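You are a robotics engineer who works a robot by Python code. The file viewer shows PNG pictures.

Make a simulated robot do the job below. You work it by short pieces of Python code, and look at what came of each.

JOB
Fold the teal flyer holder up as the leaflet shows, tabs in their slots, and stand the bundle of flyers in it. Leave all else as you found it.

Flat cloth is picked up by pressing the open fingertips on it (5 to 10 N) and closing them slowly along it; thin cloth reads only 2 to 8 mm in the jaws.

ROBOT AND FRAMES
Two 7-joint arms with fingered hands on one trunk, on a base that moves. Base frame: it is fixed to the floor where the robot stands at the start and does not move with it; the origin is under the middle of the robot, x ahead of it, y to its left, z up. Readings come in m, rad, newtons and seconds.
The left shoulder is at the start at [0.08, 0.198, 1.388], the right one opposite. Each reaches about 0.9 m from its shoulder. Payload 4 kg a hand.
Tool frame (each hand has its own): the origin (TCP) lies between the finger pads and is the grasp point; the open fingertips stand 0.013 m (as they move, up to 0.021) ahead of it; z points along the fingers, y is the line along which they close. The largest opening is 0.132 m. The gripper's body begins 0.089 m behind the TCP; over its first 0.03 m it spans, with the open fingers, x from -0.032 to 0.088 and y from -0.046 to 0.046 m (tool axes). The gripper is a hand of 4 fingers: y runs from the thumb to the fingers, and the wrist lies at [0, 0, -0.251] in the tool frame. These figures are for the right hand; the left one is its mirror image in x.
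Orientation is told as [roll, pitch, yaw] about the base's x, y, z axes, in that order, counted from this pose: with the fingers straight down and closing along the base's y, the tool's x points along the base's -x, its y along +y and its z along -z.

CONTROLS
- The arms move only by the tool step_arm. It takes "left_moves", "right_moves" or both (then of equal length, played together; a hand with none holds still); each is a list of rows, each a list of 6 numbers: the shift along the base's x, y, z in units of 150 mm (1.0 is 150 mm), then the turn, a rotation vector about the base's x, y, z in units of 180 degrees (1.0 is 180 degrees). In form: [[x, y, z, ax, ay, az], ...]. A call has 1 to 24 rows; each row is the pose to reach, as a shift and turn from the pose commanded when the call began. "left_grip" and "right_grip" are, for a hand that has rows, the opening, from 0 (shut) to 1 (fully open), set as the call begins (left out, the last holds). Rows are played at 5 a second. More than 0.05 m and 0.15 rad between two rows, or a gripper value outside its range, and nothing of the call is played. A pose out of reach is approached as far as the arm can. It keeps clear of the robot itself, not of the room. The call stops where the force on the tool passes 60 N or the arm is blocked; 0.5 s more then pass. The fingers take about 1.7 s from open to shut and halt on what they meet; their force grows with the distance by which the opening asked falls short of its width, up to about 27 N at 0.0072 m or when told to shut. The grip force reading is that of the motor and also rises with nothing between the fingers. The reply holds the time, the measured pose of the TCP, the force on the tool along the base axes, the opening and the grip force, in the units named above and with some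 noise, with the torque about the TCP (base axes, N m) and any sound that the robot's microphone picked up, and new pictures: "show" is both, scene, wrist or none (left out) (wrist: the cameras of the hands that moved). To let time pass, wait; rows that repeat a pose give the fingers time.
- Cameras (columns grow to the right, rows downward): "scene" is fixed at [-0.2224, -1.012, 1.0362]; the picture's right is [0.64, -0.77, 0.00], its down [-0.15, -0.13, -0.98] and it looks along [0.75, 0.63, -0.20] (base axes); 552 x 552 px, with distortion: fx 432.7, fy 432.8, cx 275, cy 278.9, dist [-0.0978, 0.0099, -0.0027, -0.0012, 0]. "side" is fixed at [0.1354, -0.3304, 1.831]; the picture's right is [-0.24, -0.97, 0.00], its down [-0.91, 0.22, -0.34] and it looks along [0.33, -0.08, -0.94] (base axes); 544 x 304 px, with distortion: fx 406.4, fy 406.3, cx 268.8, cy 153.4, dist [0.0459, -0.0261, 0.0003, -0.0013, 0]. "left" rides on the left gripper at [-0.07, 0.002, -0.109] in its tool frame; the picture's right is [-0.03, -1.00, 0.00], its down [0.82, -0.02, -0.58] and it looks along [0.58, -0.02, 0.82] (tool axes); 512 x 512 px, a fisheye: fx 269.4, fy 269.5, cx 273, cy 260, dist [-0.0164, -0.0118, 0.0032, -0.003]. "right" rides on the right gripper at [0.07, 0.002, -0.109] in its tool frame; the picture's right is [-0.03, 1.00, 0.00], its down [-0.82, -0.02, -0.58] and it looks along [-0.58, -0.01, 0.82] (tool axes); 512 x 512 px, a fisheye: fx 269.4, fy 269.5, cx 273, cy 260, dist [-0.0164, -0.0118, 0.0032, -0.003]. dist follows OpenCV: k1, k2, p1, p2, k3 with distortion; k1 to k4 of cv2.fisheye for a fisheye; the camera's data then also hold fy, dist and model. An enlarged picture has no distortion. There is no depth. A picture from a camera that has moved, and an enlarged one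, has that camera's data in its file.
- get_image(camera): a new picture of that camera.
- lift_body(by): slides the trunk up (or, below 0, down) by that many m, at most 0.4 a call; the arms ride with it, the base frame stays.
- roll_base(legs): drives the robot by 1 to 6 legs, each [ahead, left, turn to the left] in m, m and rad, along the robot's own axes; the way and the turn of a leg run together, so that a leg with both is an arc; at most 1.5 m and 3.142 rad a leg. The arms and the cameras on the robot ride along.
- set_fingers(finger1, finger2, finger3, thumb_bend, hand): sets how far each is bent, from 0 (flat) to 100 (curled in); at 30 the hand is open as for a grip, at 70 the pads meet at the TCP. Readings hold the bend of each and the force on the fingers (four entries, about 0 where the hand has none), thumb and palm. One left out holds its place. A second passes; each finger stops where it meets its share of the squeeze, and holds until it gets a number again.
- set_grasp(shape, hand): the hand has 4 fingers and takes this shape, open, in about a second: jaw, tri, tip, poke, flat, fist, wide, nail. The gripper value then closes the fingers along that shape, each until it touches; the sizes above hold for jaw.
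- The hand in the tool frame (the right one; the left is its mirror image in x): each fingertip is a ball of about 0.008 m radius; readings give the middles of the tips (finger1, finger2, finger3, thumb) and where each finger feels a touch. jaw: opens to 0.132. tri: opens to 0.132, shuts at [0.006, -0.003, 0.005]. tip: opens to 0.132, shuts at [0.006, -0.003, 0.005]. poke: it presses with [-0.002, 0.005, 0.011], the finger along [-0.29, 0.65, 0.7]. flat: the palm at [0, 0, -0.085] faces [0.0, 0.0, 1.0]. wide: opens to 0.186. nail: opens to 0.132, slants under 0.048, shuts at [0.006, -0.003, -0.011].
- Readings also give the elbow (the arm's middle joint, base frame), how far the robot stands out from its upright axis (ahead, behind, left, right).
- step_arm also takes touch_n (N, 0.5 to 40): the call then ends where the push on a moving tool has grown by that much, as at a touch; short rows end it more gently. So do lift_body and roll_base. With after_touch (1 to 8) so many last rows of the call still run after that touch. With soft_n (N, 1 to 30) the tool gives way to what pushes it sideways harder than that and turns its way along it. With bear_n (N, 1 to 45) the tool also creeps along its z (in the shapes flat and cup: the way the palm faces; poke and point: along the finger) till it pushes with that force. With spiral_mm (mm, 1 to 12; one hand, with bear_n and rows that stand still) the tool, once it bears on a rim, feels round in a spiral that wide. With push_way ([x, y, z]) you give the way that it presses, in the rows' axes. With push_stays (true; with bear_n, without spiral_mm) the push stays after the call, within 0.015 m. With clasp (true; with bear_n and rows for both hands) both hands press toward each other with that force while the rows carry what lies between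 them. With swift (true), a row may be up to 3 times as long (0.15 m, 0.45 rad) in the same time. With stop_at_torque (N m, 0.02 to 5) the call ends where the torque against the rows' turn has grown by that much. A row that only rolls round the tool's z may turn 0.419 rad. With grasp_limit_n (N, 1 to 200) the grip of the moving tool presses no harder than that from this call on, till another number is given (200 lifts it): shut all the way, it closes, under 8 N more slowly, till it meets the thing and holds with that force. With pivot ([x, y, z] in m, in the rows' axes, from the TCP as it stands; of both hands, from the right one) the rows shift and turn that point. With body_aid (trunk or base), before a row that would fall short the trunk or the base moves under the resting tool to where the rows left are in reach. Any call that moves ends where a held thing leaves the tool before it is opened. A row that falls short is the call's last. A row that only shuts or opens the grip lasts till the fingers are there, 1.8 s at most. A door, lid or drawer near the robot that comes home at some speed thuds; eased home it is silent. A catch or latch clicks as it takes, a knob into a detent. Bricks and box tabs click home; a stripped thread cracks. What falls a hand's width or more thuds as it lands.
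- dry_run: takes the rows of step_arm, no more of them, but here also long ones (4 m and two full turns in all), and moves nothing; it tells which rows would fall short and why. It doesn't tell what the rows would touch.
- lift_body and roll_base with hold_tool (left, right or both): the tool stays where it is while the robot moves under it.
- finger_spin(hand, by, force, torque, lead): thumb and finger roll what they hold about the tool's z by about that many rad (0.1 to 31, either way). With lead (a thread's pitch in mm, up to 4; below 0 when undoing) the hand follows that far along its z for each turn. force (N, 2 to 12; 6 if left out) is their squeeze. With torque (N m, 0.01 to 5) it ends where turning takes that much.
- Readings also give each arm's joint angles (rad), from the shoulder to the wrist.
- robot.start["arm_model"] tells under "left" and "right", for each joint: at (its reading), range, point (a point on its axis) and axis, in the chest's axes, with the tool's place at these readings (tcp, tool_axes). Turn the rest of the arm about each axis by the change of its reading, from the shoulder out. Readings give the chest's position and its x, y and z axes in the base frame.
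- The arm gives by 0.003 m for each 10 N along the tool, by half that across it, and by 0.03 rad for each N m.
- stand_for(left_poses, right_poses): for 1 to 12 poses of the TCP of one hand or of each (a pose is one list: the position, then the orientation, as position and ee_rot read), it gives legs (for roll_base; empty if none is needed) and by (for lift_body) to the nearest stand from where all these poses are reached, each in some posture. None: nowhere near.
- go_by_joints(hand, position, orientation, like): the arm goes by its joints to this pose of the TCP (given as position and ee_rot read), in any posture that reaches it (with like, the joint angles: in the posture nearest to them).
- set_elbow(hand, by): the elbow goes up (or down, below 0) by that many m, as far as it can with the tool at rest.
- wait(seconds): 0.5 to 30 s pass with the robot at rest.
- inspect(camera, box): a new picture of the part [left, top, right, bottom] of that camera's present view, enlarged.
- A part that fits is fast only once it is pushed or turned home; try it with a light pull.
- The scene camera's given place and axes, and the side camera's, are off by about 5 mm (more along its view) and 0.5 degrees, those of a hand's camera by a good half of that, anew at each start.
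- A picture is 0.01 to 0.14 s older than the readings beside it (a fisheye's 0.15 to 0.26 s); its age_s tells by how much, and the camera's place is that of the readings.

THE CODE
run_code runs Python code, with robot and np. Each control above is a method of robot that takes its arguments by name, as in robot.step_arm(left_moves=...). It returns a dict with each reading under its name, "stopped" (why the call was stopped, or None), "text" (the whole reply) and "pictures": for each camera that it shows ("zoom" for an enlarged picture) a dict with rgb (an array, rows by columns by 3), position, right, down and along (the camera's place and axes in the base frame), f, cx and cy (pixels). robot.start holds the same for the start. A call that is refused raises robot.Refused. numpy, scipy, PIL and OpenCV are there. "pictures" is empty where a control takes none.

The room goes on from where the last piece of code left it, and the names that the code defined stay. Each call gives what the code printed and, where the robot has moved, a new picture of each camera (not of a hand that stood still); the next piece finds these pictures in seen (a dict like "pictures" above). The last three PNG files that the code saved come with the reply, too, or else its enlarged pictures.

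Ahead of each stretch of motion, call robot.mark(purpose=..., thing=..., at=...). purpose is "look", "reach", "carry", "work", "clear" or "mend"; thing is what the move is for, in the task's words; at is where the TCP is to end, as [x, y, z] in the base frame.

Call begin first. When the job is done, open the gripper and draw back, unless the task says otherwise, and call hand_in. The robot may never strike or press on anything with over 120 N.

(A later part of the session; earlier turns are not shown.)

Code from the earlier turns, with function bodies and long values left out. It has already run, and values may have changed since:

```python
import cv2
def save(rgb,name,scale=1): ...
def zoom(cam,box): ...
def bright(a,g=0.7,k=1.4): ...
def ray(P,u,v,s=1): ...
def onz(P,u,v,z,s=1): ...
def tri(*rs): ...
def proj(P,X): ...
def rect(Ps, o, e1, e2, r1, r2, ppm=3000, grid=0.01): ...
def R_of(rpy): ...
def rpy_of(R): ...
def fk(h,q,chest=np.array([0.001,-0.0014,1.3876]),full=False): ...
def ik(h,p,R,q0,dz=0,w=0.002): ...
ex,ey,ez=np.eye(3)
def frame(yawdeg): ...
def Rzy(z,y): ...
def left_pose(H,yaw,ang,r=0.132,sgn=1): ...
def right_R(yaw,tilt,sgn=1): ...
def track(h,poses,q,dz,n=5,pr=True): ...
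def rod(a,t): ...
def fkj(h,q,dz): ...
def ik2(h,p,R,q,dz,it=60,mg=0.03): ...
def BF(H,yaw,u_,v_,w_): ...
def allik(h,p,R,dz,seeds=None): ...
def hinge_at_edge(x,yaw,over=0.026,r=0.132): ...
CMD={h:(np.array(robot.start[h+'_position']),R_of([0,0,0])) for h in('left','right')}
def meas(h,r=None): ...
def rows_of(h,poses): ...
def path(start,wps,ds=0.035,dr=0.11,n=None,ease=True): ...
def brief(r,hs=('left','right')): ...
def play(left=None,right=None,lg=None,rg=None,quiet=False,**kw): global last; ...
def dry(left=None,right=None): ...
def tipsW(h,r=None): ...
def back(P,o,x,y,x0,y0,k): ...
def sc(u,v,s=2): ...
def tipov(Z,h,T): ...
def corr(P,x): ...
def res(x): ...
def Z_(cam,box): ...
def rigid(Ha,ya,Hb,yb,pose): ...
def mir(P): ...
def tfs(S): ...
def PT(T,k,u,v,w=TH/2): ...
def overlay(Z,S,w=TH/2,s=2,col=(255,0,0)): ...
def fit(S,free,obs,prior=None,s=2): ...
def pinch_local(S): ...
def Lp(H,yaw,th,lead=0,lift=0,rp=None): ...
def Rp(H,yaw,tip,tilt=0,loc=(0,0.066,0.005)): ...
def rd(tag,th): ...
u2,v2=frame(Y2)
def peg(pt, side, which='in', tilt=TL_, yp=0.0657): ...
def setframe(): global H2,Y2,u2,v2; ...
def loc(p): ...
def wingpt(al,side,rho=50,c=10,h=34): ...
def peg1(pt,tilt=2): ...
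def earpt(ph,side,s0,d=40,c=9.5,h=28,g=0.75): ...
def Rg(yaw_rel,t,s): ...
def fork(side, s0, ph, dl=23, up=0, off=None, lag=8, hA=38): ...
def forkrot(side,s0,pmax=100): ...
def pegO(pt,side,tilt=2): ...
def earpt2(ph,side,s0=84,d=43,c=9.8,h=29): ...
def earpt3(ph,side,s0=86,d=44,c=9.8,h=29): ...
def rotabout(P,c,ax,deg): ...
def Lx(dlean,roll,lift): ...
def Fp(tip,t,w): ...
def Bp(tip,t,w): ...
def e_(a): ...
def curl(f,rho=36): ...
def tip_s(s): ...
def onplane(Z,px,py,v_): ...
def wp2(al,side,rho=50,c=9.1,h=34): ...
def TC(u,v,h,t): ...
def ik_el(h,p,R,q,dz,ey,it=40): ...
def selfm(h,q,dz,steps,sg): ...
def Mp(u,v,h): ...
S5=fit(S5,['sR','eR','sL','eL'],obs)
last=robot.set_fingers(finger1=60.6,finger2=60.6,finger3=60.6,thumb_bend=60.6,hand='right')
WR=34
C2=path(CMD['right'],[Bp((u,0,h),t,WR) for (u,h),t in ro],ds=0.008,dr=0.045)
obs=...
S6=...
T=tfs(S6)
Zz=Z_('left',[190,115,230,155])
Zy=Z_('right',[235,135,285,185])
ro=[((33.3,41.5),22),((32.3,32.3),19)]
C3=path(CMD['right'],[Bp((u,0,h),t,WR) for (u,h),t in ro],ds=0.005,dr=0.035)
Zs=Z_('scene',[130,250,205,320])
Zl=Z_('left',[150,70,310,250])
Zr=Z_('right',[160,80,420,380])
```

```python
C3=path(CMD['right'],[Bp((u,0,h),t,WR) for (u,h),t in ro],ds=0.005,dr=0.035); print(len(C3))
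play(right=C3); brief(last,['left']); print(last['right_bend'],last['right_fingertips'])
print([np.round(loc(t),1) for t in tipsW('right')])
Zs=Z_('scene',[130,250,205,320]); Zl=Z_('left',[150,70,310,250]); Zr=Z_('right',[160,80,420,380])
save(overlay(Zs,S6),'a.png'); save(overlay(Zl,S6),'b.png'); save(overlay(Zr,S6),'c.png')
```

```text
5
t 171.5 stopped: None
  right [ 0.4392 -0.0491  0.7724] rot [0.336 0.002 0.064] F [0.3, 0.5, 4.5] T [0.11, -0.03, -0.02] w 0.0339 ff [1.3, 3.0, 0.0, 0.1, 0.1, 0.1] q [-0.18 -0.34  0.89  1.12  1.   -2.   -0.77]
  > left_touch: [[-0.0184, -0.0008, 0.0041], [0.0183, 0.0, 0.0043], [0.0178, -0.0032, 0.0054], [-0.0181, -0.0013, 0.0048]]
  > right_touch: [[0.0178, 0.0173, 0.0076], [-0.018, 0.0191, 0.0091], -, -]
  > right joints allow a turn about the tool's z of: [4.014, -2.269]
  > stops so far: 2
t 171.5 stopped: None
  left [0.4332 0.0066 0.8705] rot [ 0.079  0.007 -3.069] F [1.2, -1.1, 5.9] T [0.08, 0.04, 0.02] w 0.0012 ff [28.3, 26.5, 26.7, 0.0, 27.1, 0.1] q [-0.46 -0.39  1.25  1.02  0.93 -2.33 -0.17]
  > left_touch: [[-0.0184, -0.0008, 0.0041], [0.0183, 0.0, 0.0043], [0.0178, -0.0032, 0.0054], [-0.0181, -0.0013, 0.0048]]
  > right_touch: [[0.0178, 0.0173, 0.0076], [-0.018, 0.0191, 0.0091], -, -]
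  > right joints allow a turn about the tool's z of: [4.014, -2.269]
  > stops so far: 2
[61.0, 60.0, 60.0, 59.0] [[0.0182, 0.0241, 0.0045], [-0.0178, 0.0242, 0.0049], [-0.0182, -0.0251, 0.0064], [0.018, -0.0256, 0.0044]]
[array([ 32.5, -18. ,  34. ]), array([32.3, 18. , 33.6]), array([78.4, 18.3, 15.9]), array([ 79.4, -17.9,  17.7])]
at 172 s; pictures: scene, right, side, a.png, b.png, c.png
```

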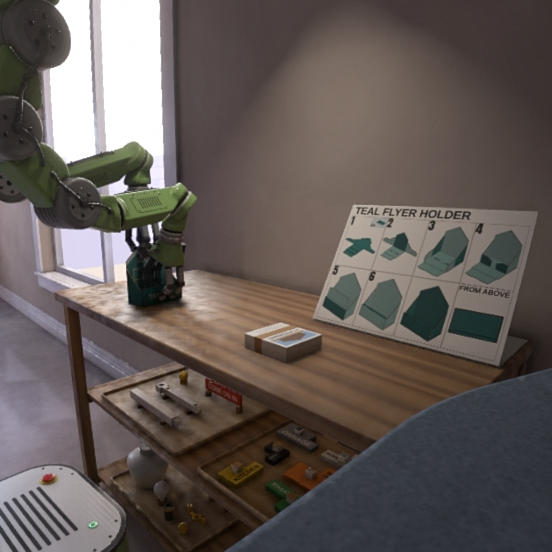

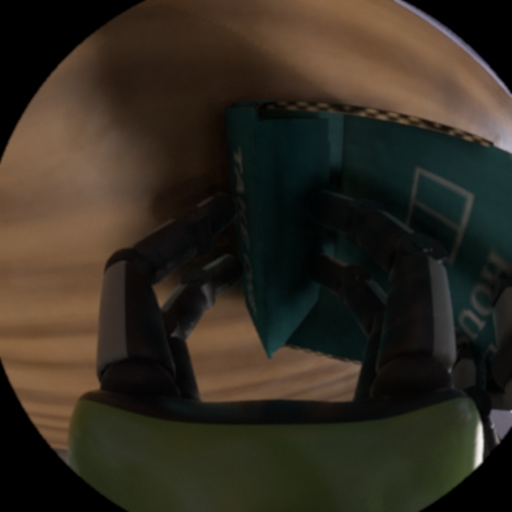

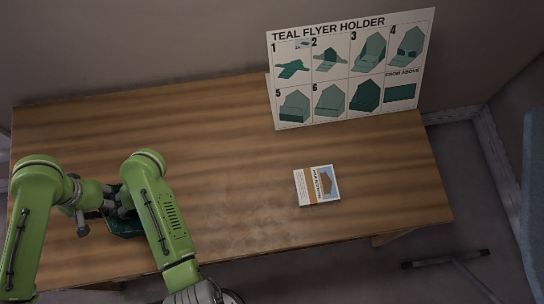

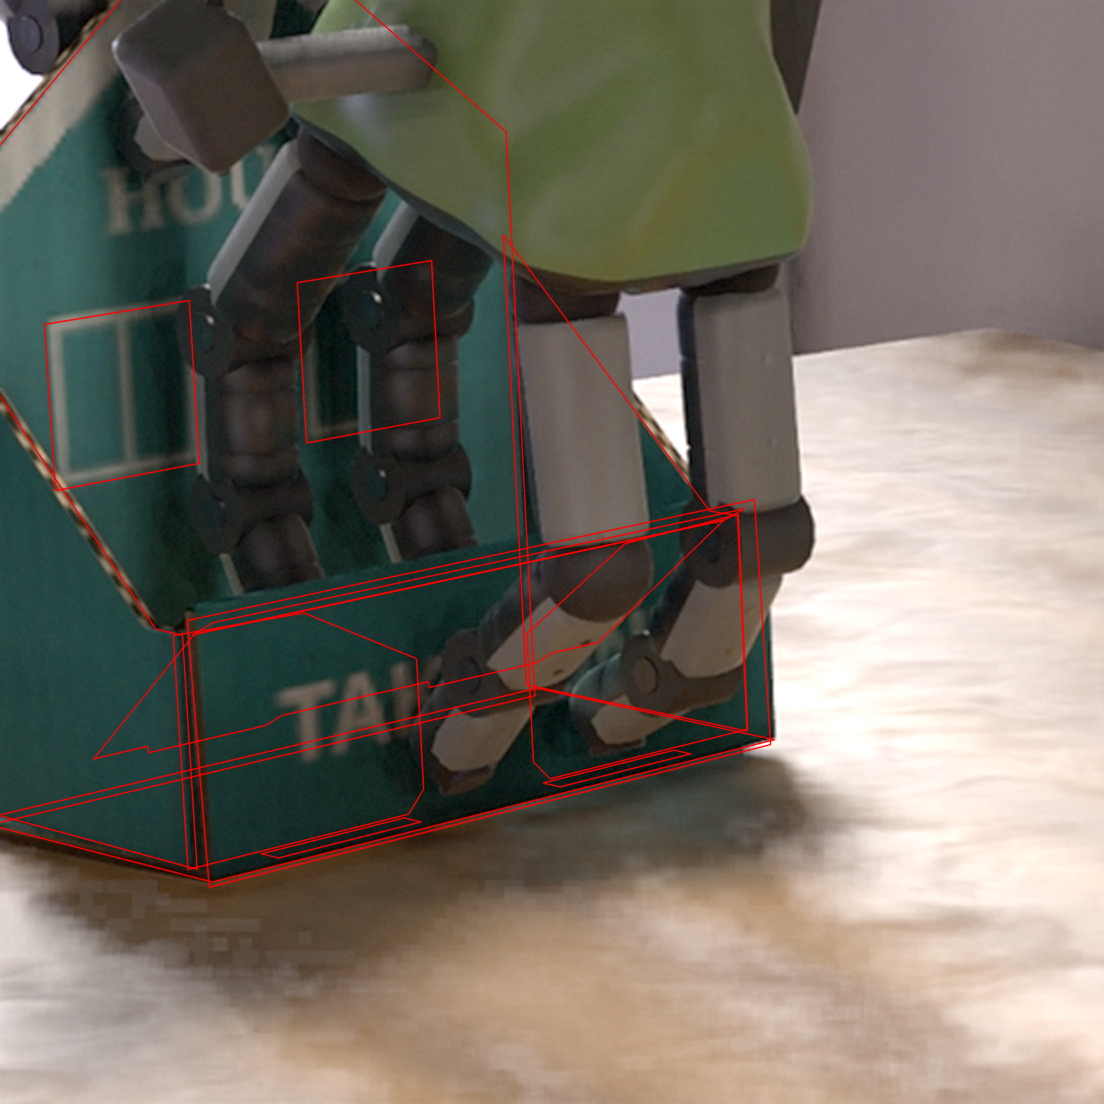

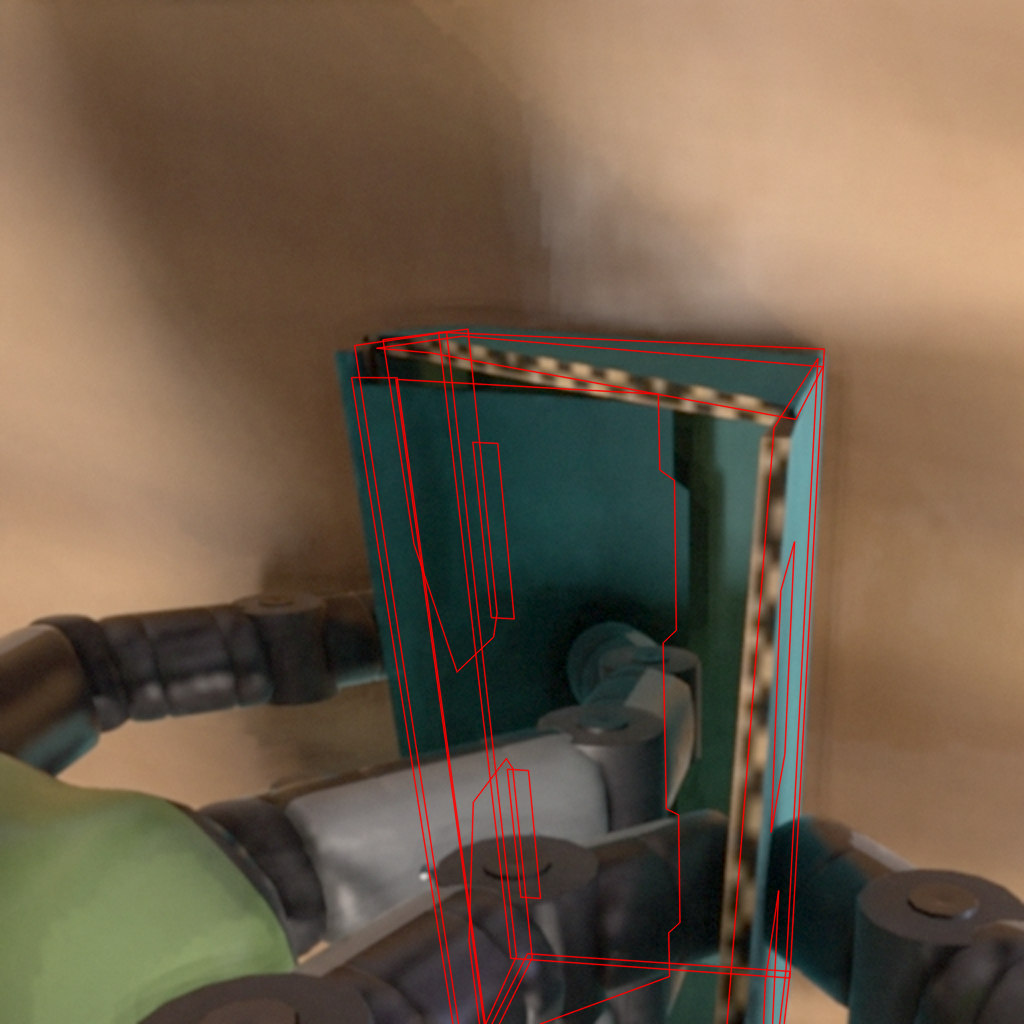

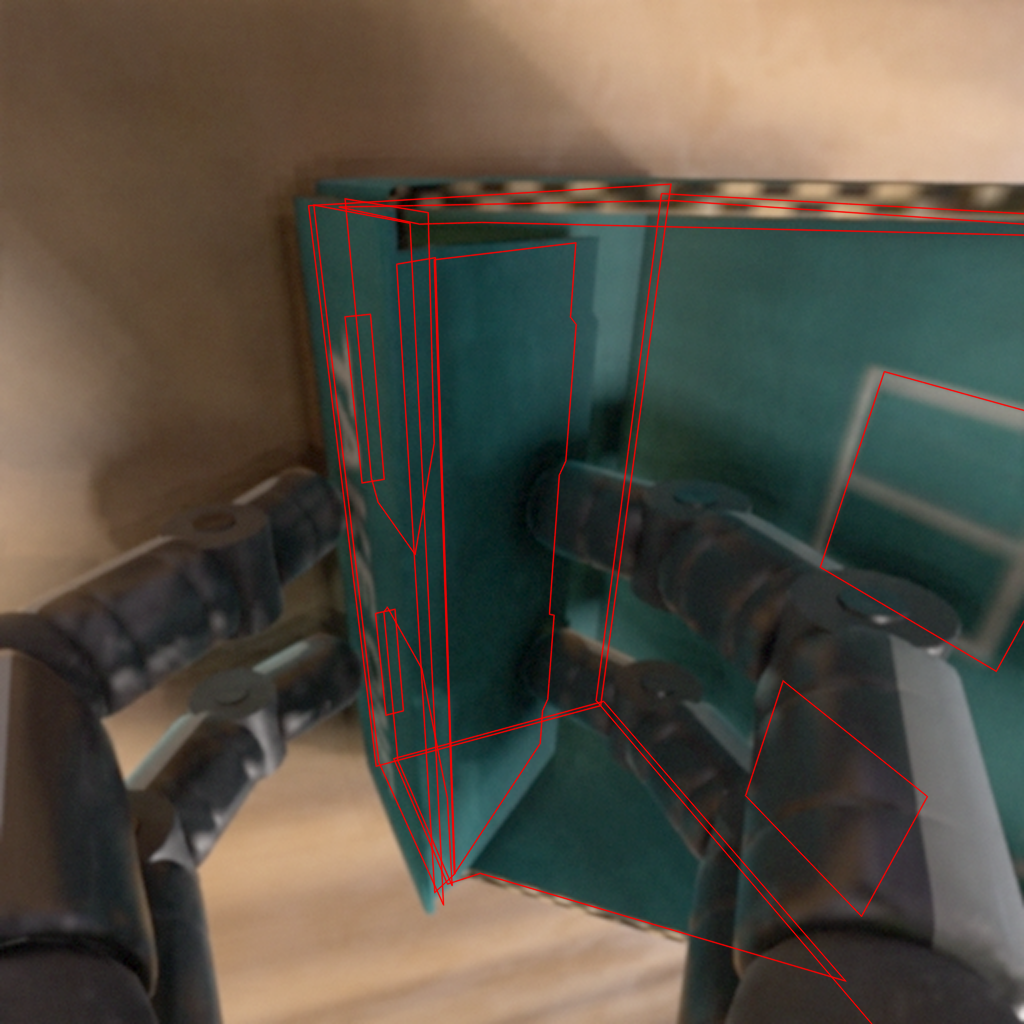

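```python
robot.mark(purpose='work',thing='tabs of the teal flyer holder',at=[float(x) for x in CMD['right'][0]])
last=robot.set_fingers(finger1=77,finger2=77,finger3=62,thumb_bend=62,hand='right'); brief(last); print(last['right_bend'],last['right_fingertips'])
print([np.round(loc(t),1) for t in tipsW('right')])
S6.update(front=90,strip=90,inner=90)
Zs=Z_('scene',[130,250,205,320]); Zl=Z_('left',[150,70,310,250]); Zr=Z_('right',[160,80,420,380])
save(overlay(Zs,S6),'a.png'); save(overlay(Zl,S6),'b.png'); save(overlay(Zr,S6),'c.png')
```

```text
t 172.5 stopped: None
  left [0.4332 0.0064 0.8706] rot [ 0.077  0.006 -3.073] F [-0.8, 0.3, 7.5] T [0.1, 0.06, -0.03] w 0.0012 ff [27.6, 26.7, 26.5, 0.0, 28.0, 0.0] q [-0.46 -0.39  1.26  1.02  0.93 -2.33 -0.17]
  right [ 0.4389 -0.0505  0.7717] rot [0.332 0.002 0.066] F [0.6, -3.2, 3.3] T [-0.03, 0.06, 0.04] w 0.0273 ff [2.4, 2.6, 2.3, 0.0, 5.0, 0.0] q [-0.18 -0.34  0.89  1.12  0.99 -2.   -0.77]
  > left_touch: [[-0.0181, -0.0004, 0.0041], [0.0184, 0.0, 0.0037], [0.018, -0.0026, 0.0045], [-0.0179, -0.0029, 0.0046]]
  > right_touch: [[0.0175, 0.0155, 0.0076], [-0.0182, 0.0165, 0.0097], [-0.0174, -0.0152, 0.0064], [0.0178, -0.0148, 0.0083]]
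  > stops so far: 2
[62.0, 61.0, 62.0, 63.0] [[0.0179, 0.0217, 0.0044], [-0.0183, 0.0229, 0.0054], [-0.0176, -0.0208, 0.0051], [0.0179, -0.0202, 0.0064]]
[array([ 36.2, -18.1,  32.5]), array([34.7, 18.1, 31.9]), array([76.1, 17.3, 18. ]), array([ 75.1, -18.2,  17. ])]
at 173 s; pictures: scene, right, side, a.png, b.png, c.png
```

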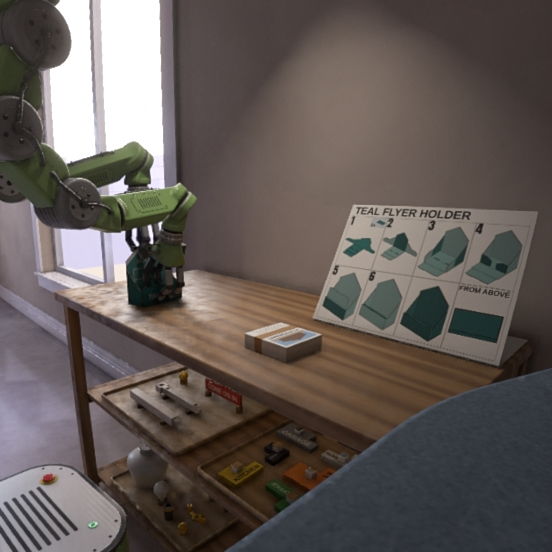

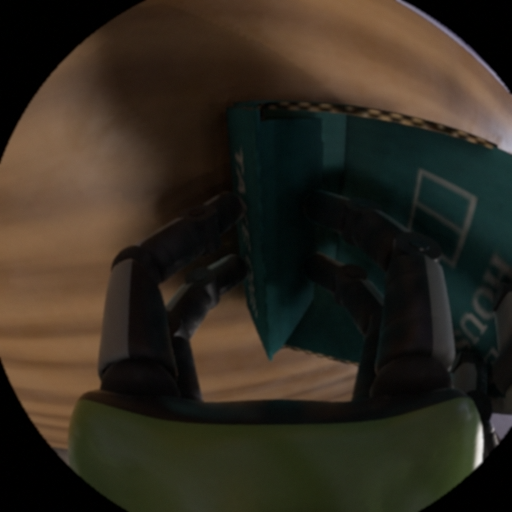

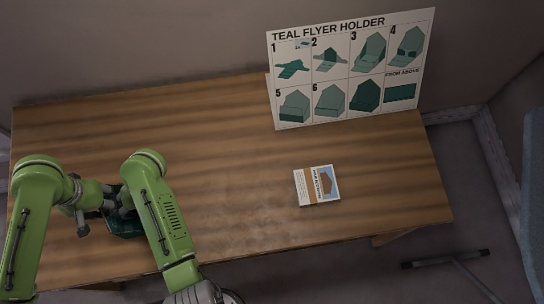

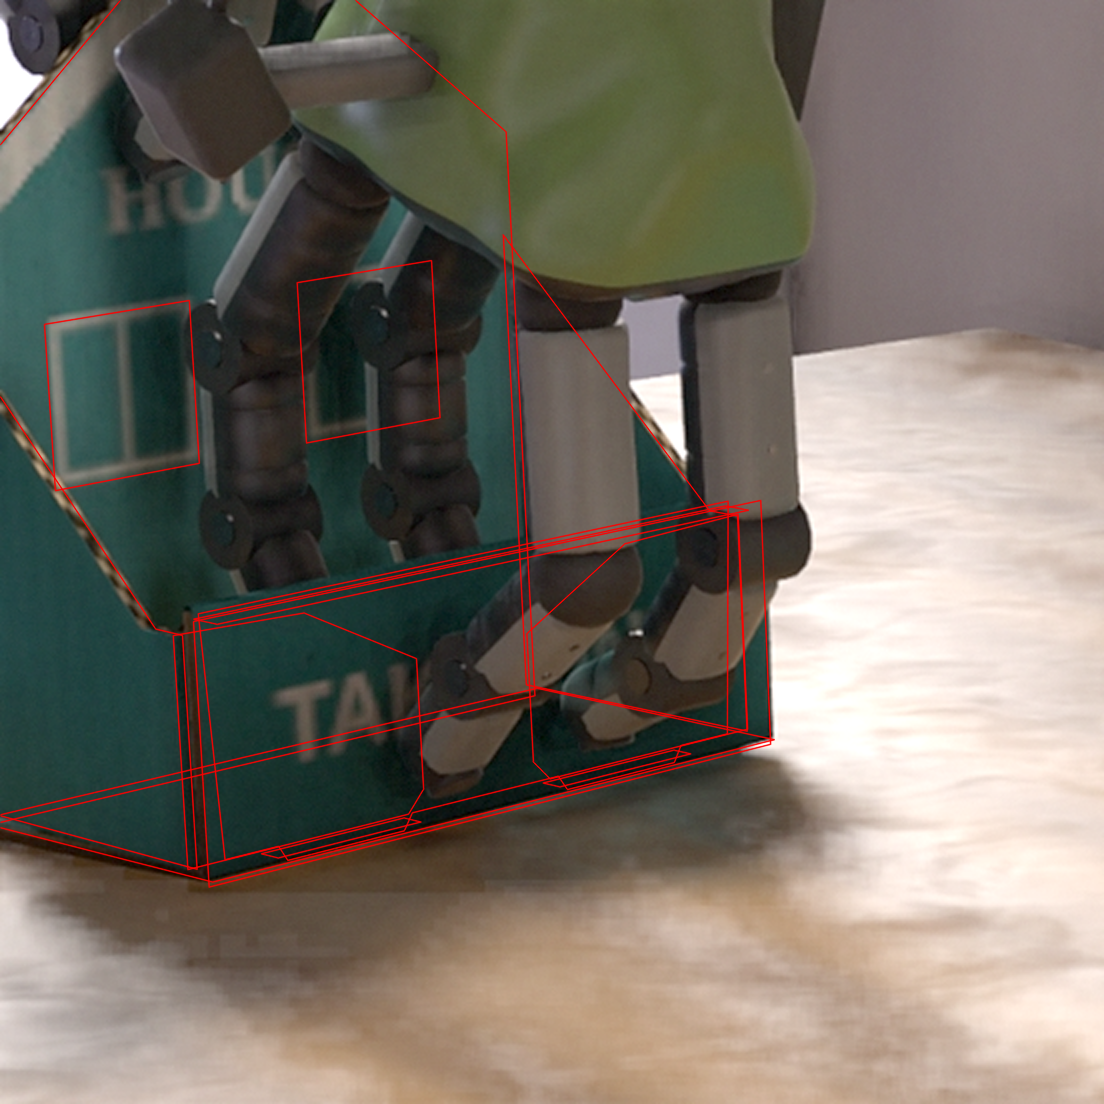

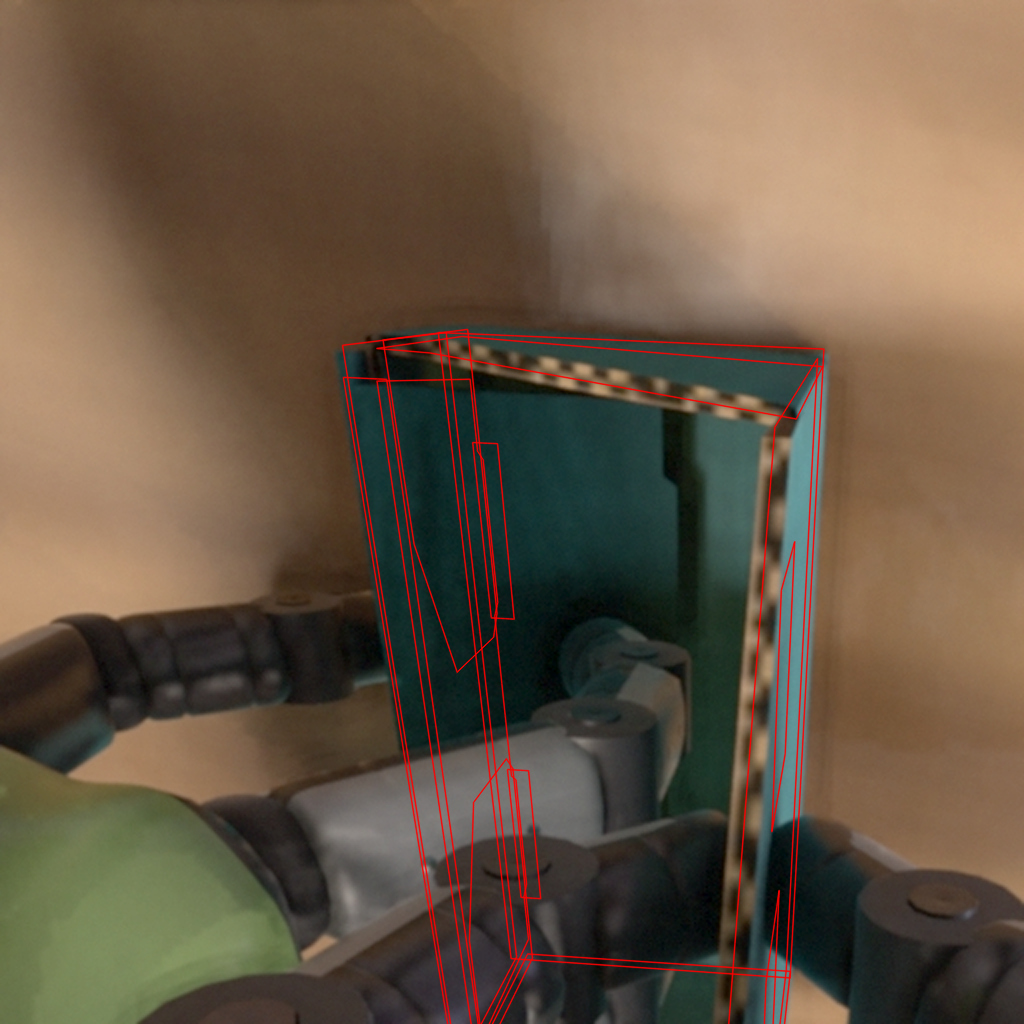

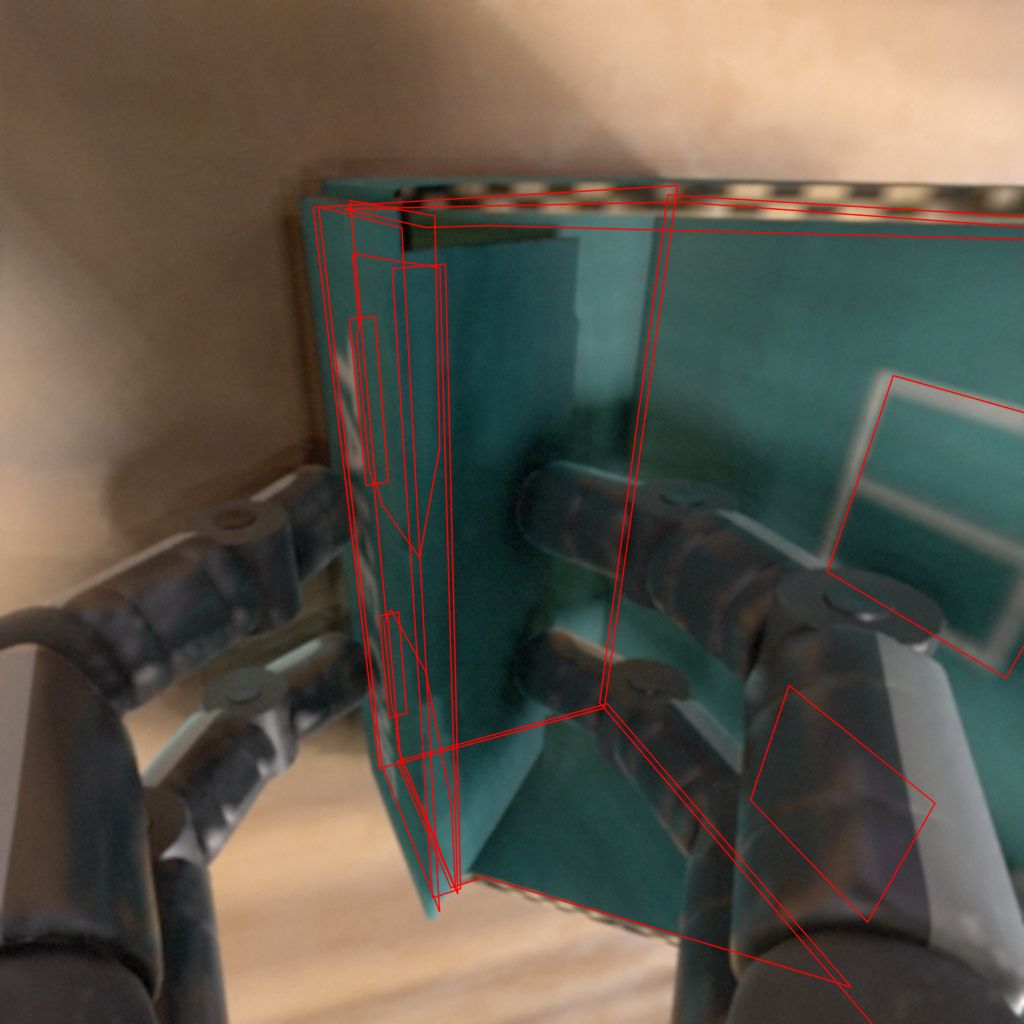

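```python
P0=CMD['right']
C4=[(P0[0]+(u2*8.5-ez*4.0)*s/1000,P0[1]) for s in (0.15,0.35,0.55,0.75,0.9,1,1,1)]
robot.mark(purpose='work',thing='tabs of the teal flyer holder',at=[float(x) for x in C4[-1][0]])
play(right=C4,rg=0.0,grasp_limit_n=14); brief(last,['left']); print(last['right_bend'],last['right_fingertips'])
print([np.round(loc(t),1) for t in tipsW('right')])
Zs=Z_('scene',[130,250,205,320]); Zl=Z_('left',[150,70,310,250]); Zr=Z_('right',[160,80,420,380])
save(overlay(Zs,S6),'a.png'); save(overlay(Zl,S6),'b.png'); save(overlay(Zr,S6),'c.png')
```

```text
OFF right [-0.0003  0.0032  0.0024]
t 174.2 stopped: None
  right [ 0.4394 -0.0552  0.7694] rot [0.337 0.004 0.066] F [-2.0, 6.1, 3.2] T [0.03, 0.02, 0.05] w 0.0212 ff [11.7, 12.7, 7.5, 0.0, 8.0, 0.1] q [-0.16 -0.34  0.88  1.12  0.99 -1.99 -0.79]
  > left_touch: [[-0.0175, 0.0001, 0.0042], [0.018, 0.0003, 0.0041], [0.0176, -0.0026, 0.0044], [-0.0181, -0.0031, 0.0043]]
  > right_touch: [[0.0171, 0.0119, 0.0035], [-0.0185, 0.0117, 0.0046], [-0.0182, -0.0087, 0.0048], [0.0173, -0.0097, 0.006]]
  > right joints allow a turn about the tool's z of: [4.014, -2.269]
  > stops so far: 2
t 174.2 stopped: None
  left [0.4332 0.0069 0.8706] rot [ 0.081  0.007 -3.071] F [0.7, -1.0, 6.0] T [0.07, 0.04, -0.01] w 0.0011 ff [27.9, 26.8, 25.5, 0.0, 27.0, 0.0] q [-0.46 -0.39  1.25  1.02  0.93 -2.33 -0.17]
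  > left_touch: [[-0.0175, 0.0001, 0.0042], [0.018, 0.0003, 0.0041], [0.0176, -0.0026, 0.0044], [-0.0181, -0.0031, 0.0043]]
  > right_touch: [[0.0171, 0.0119, 0.0035], [-0.0185, 0.0117, 0.0046], [-0.0182, -0.0087, 0.0048], [0.0173, -0.0097, 0.006]]
  > right joints allow a turn about the tool's z of: [4.014, -2.269]
  > stops so far: 2
[65.0, 65.0, 67.0, 65.0] [[0.0186, 0.0167, 0.0027], [-0.0181, 0.0167, 0.0041], [-0.0184, -0.0139, 0.0031], [0.0182, -0.0139, 0.0043]]
[array([ 46.2, -18.6,  30.3]), array([45.7, 18. , 28.9]), array([74.9, 18.3, 19.7]), array([ 74.5, -18.3,  18.7])]
at 174 s; pictures: scene, right, side, a.png, b.png, c.png
```

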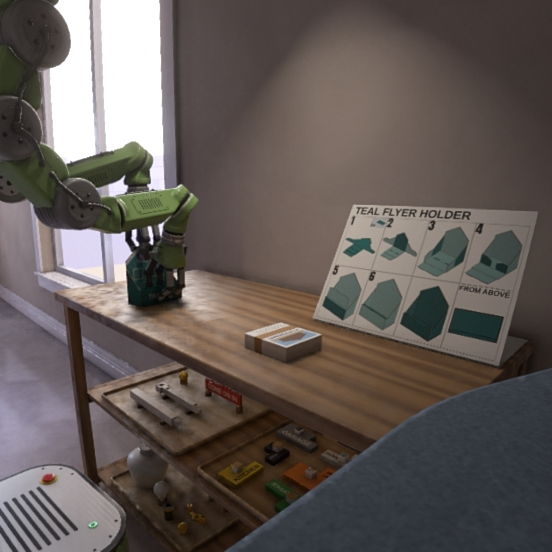

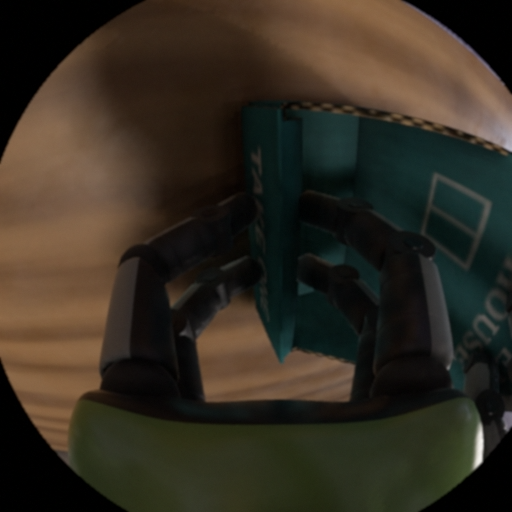

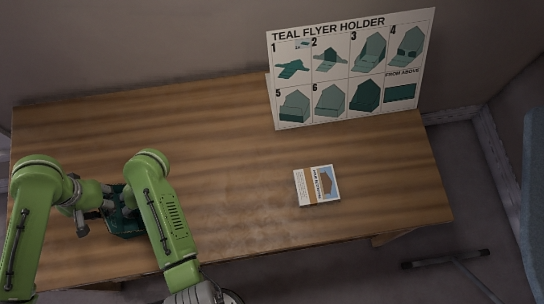

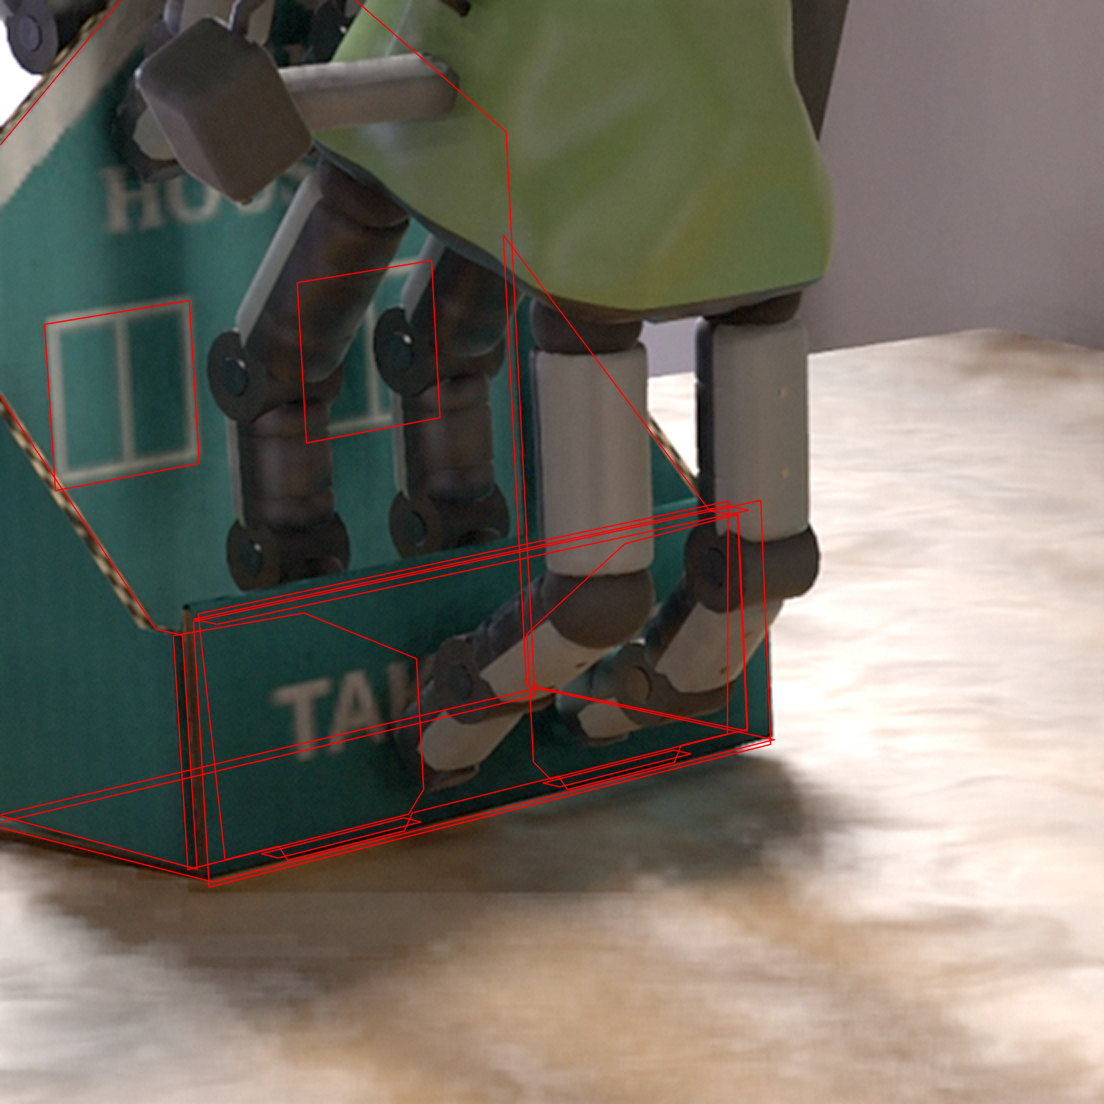

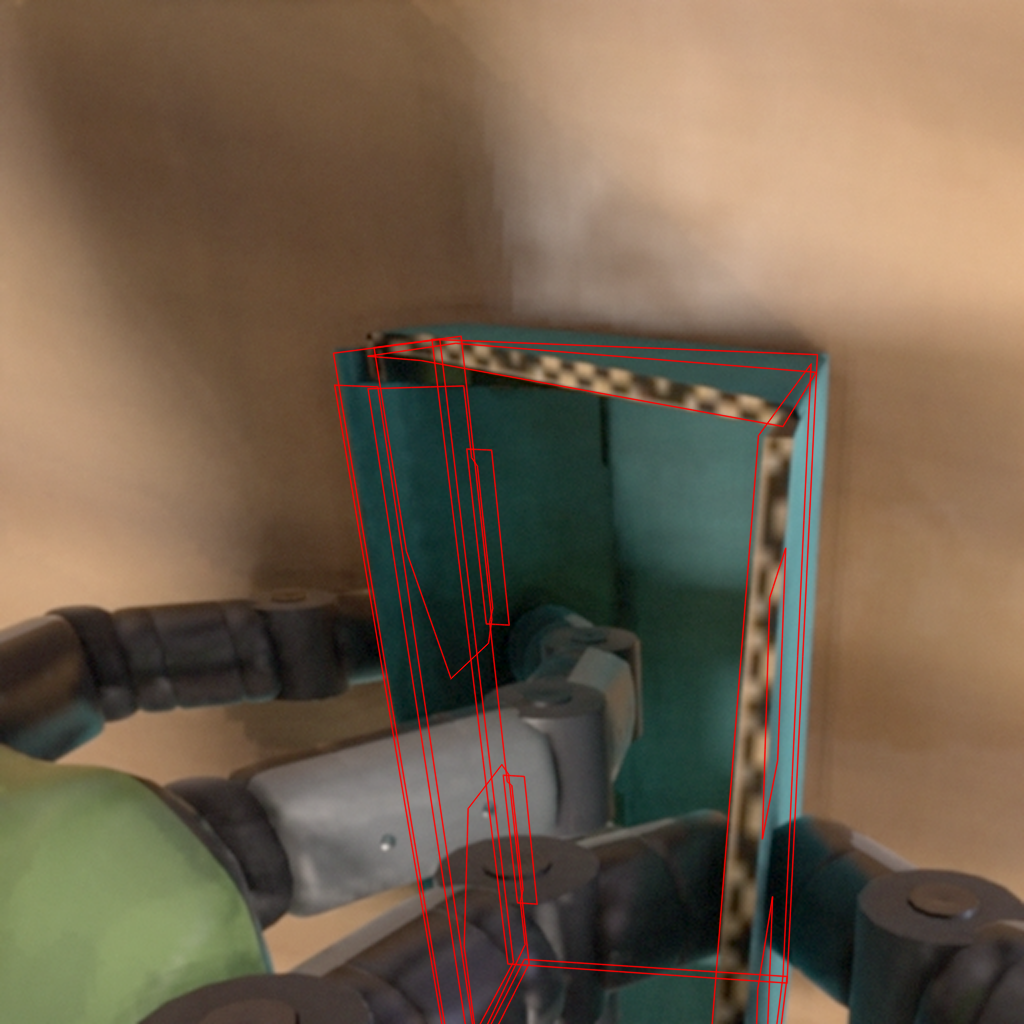

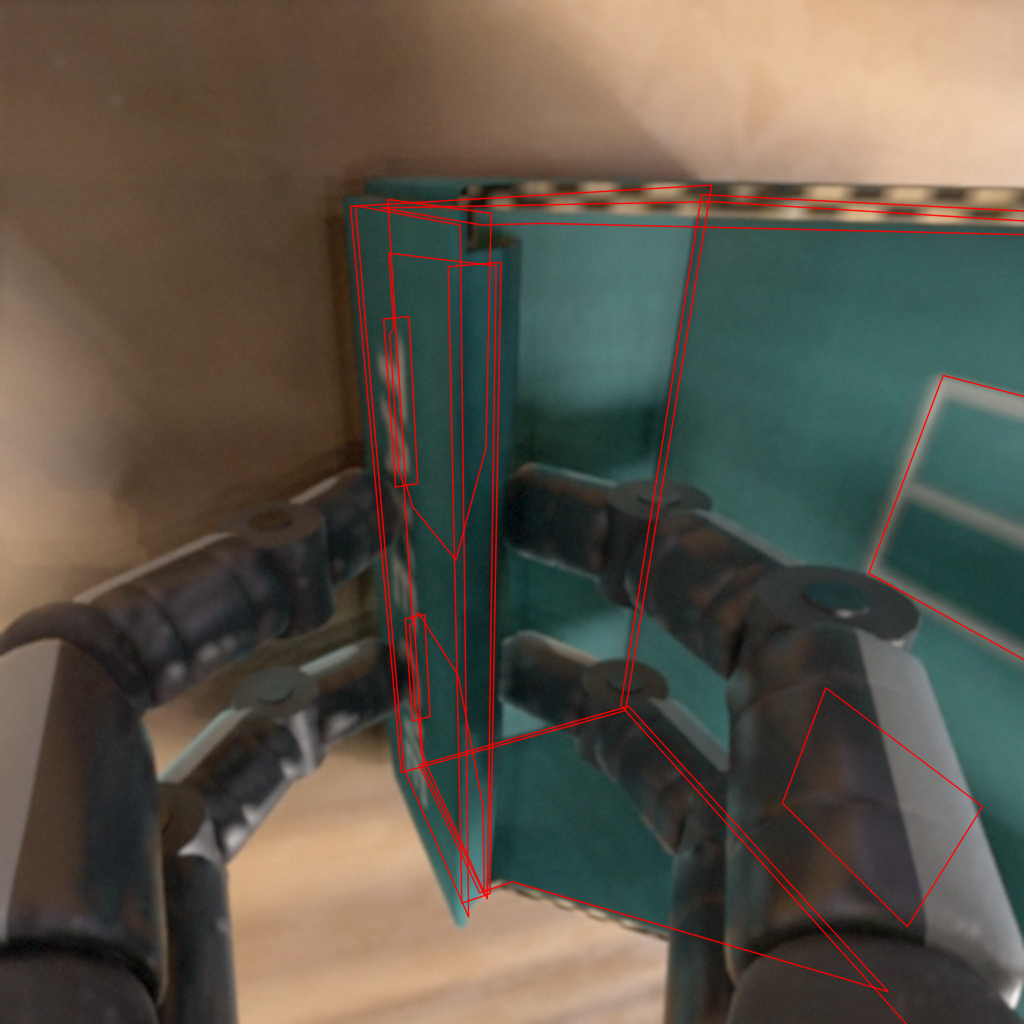

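```python
Zz=Z_('left',[180,100,280,200]); 
S7=dict(S6); S7.update(front=93,strip=115,inner=32)
obs=[(Zl,'inner',(170.6,-58.4,-1.1),(600,396)),(Zl,'inner',(173.6,-45,-1.1),(610,468)),(Zl,'front',(118.4,-65.3,-1.1),(338,351)),(Zl,'base',(0,-65.3),(826,356)),(Zl,'back',(-114,-63.8,0),(776,437)),(Zl,'sR',(-45,-129,-1.1),(368,332)),
(Zr,'inner',(170.6,-58.4,-1.1),(519,239)),(Zr,'front',(70,-65.3,-1.1),(345,198)),(Zr,'front',(118.4,65.3,-1.1),(459,925)),
(Zs,'front',(70,-65.3,-1.1),(209,880)),(Zs,'front',(70,65.3,-1.1),(771,738)),(Zs,'front',(118.4,-65.3,0),(186,609))]
S7=fit(S7,['x','y','yaw','pitch','back','front','strip','inner','sR'],obs,prior={'strip':(115,15),'pitch':(0,1)})
T=tfs(S7)
for k,a,b in [('base',0,0),('base',70,0),('front',118.4,0),('strip',125,0),('inner',173.6,0)]: print(k,a,np.round(loc(PT(T,k,a,b,0)),1))
save(overlay(Zz,S7),'a.png'); save(cv2.resize(bright(Zz['rgb']),None,fx=2,fy=2,interpolation=cv2.INTER_CUBIC),'b.png'); save(overlay(Z_('scene',[135,275,165,305]),S7),'c.png')
```

```text
{'x': 0.4358, 'y': 0.0073, 'yaw': -87.0, 'pitch': -0.9, 'back': 91.0, 'front': 91.0, 'strip': 127.6, 'inner': 22.5, 'sR': 87.9} res mm [-1.3 -1.  -0.7  0.8 -0.8 -0.5 -0.4  0.1 -0.1  0.3  0.5 -0.1  1.6  0.5  0.9  0.4  1.1 -0.9 -0.1  0.4  1.2  0.6 -0.5  1.   0.8 -0.9]
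base 0 [0.2 0.5 0. ]
base 70 [70.2 -0.4  1.1]
front 118.4 [68.7 -0.4 49.4]
strip 125 [63.6 -0.3 45.2]
inner 173.6 [40.7 -0.   2.3]
at 174 s; pictures: a.png, b.png, c.png
```

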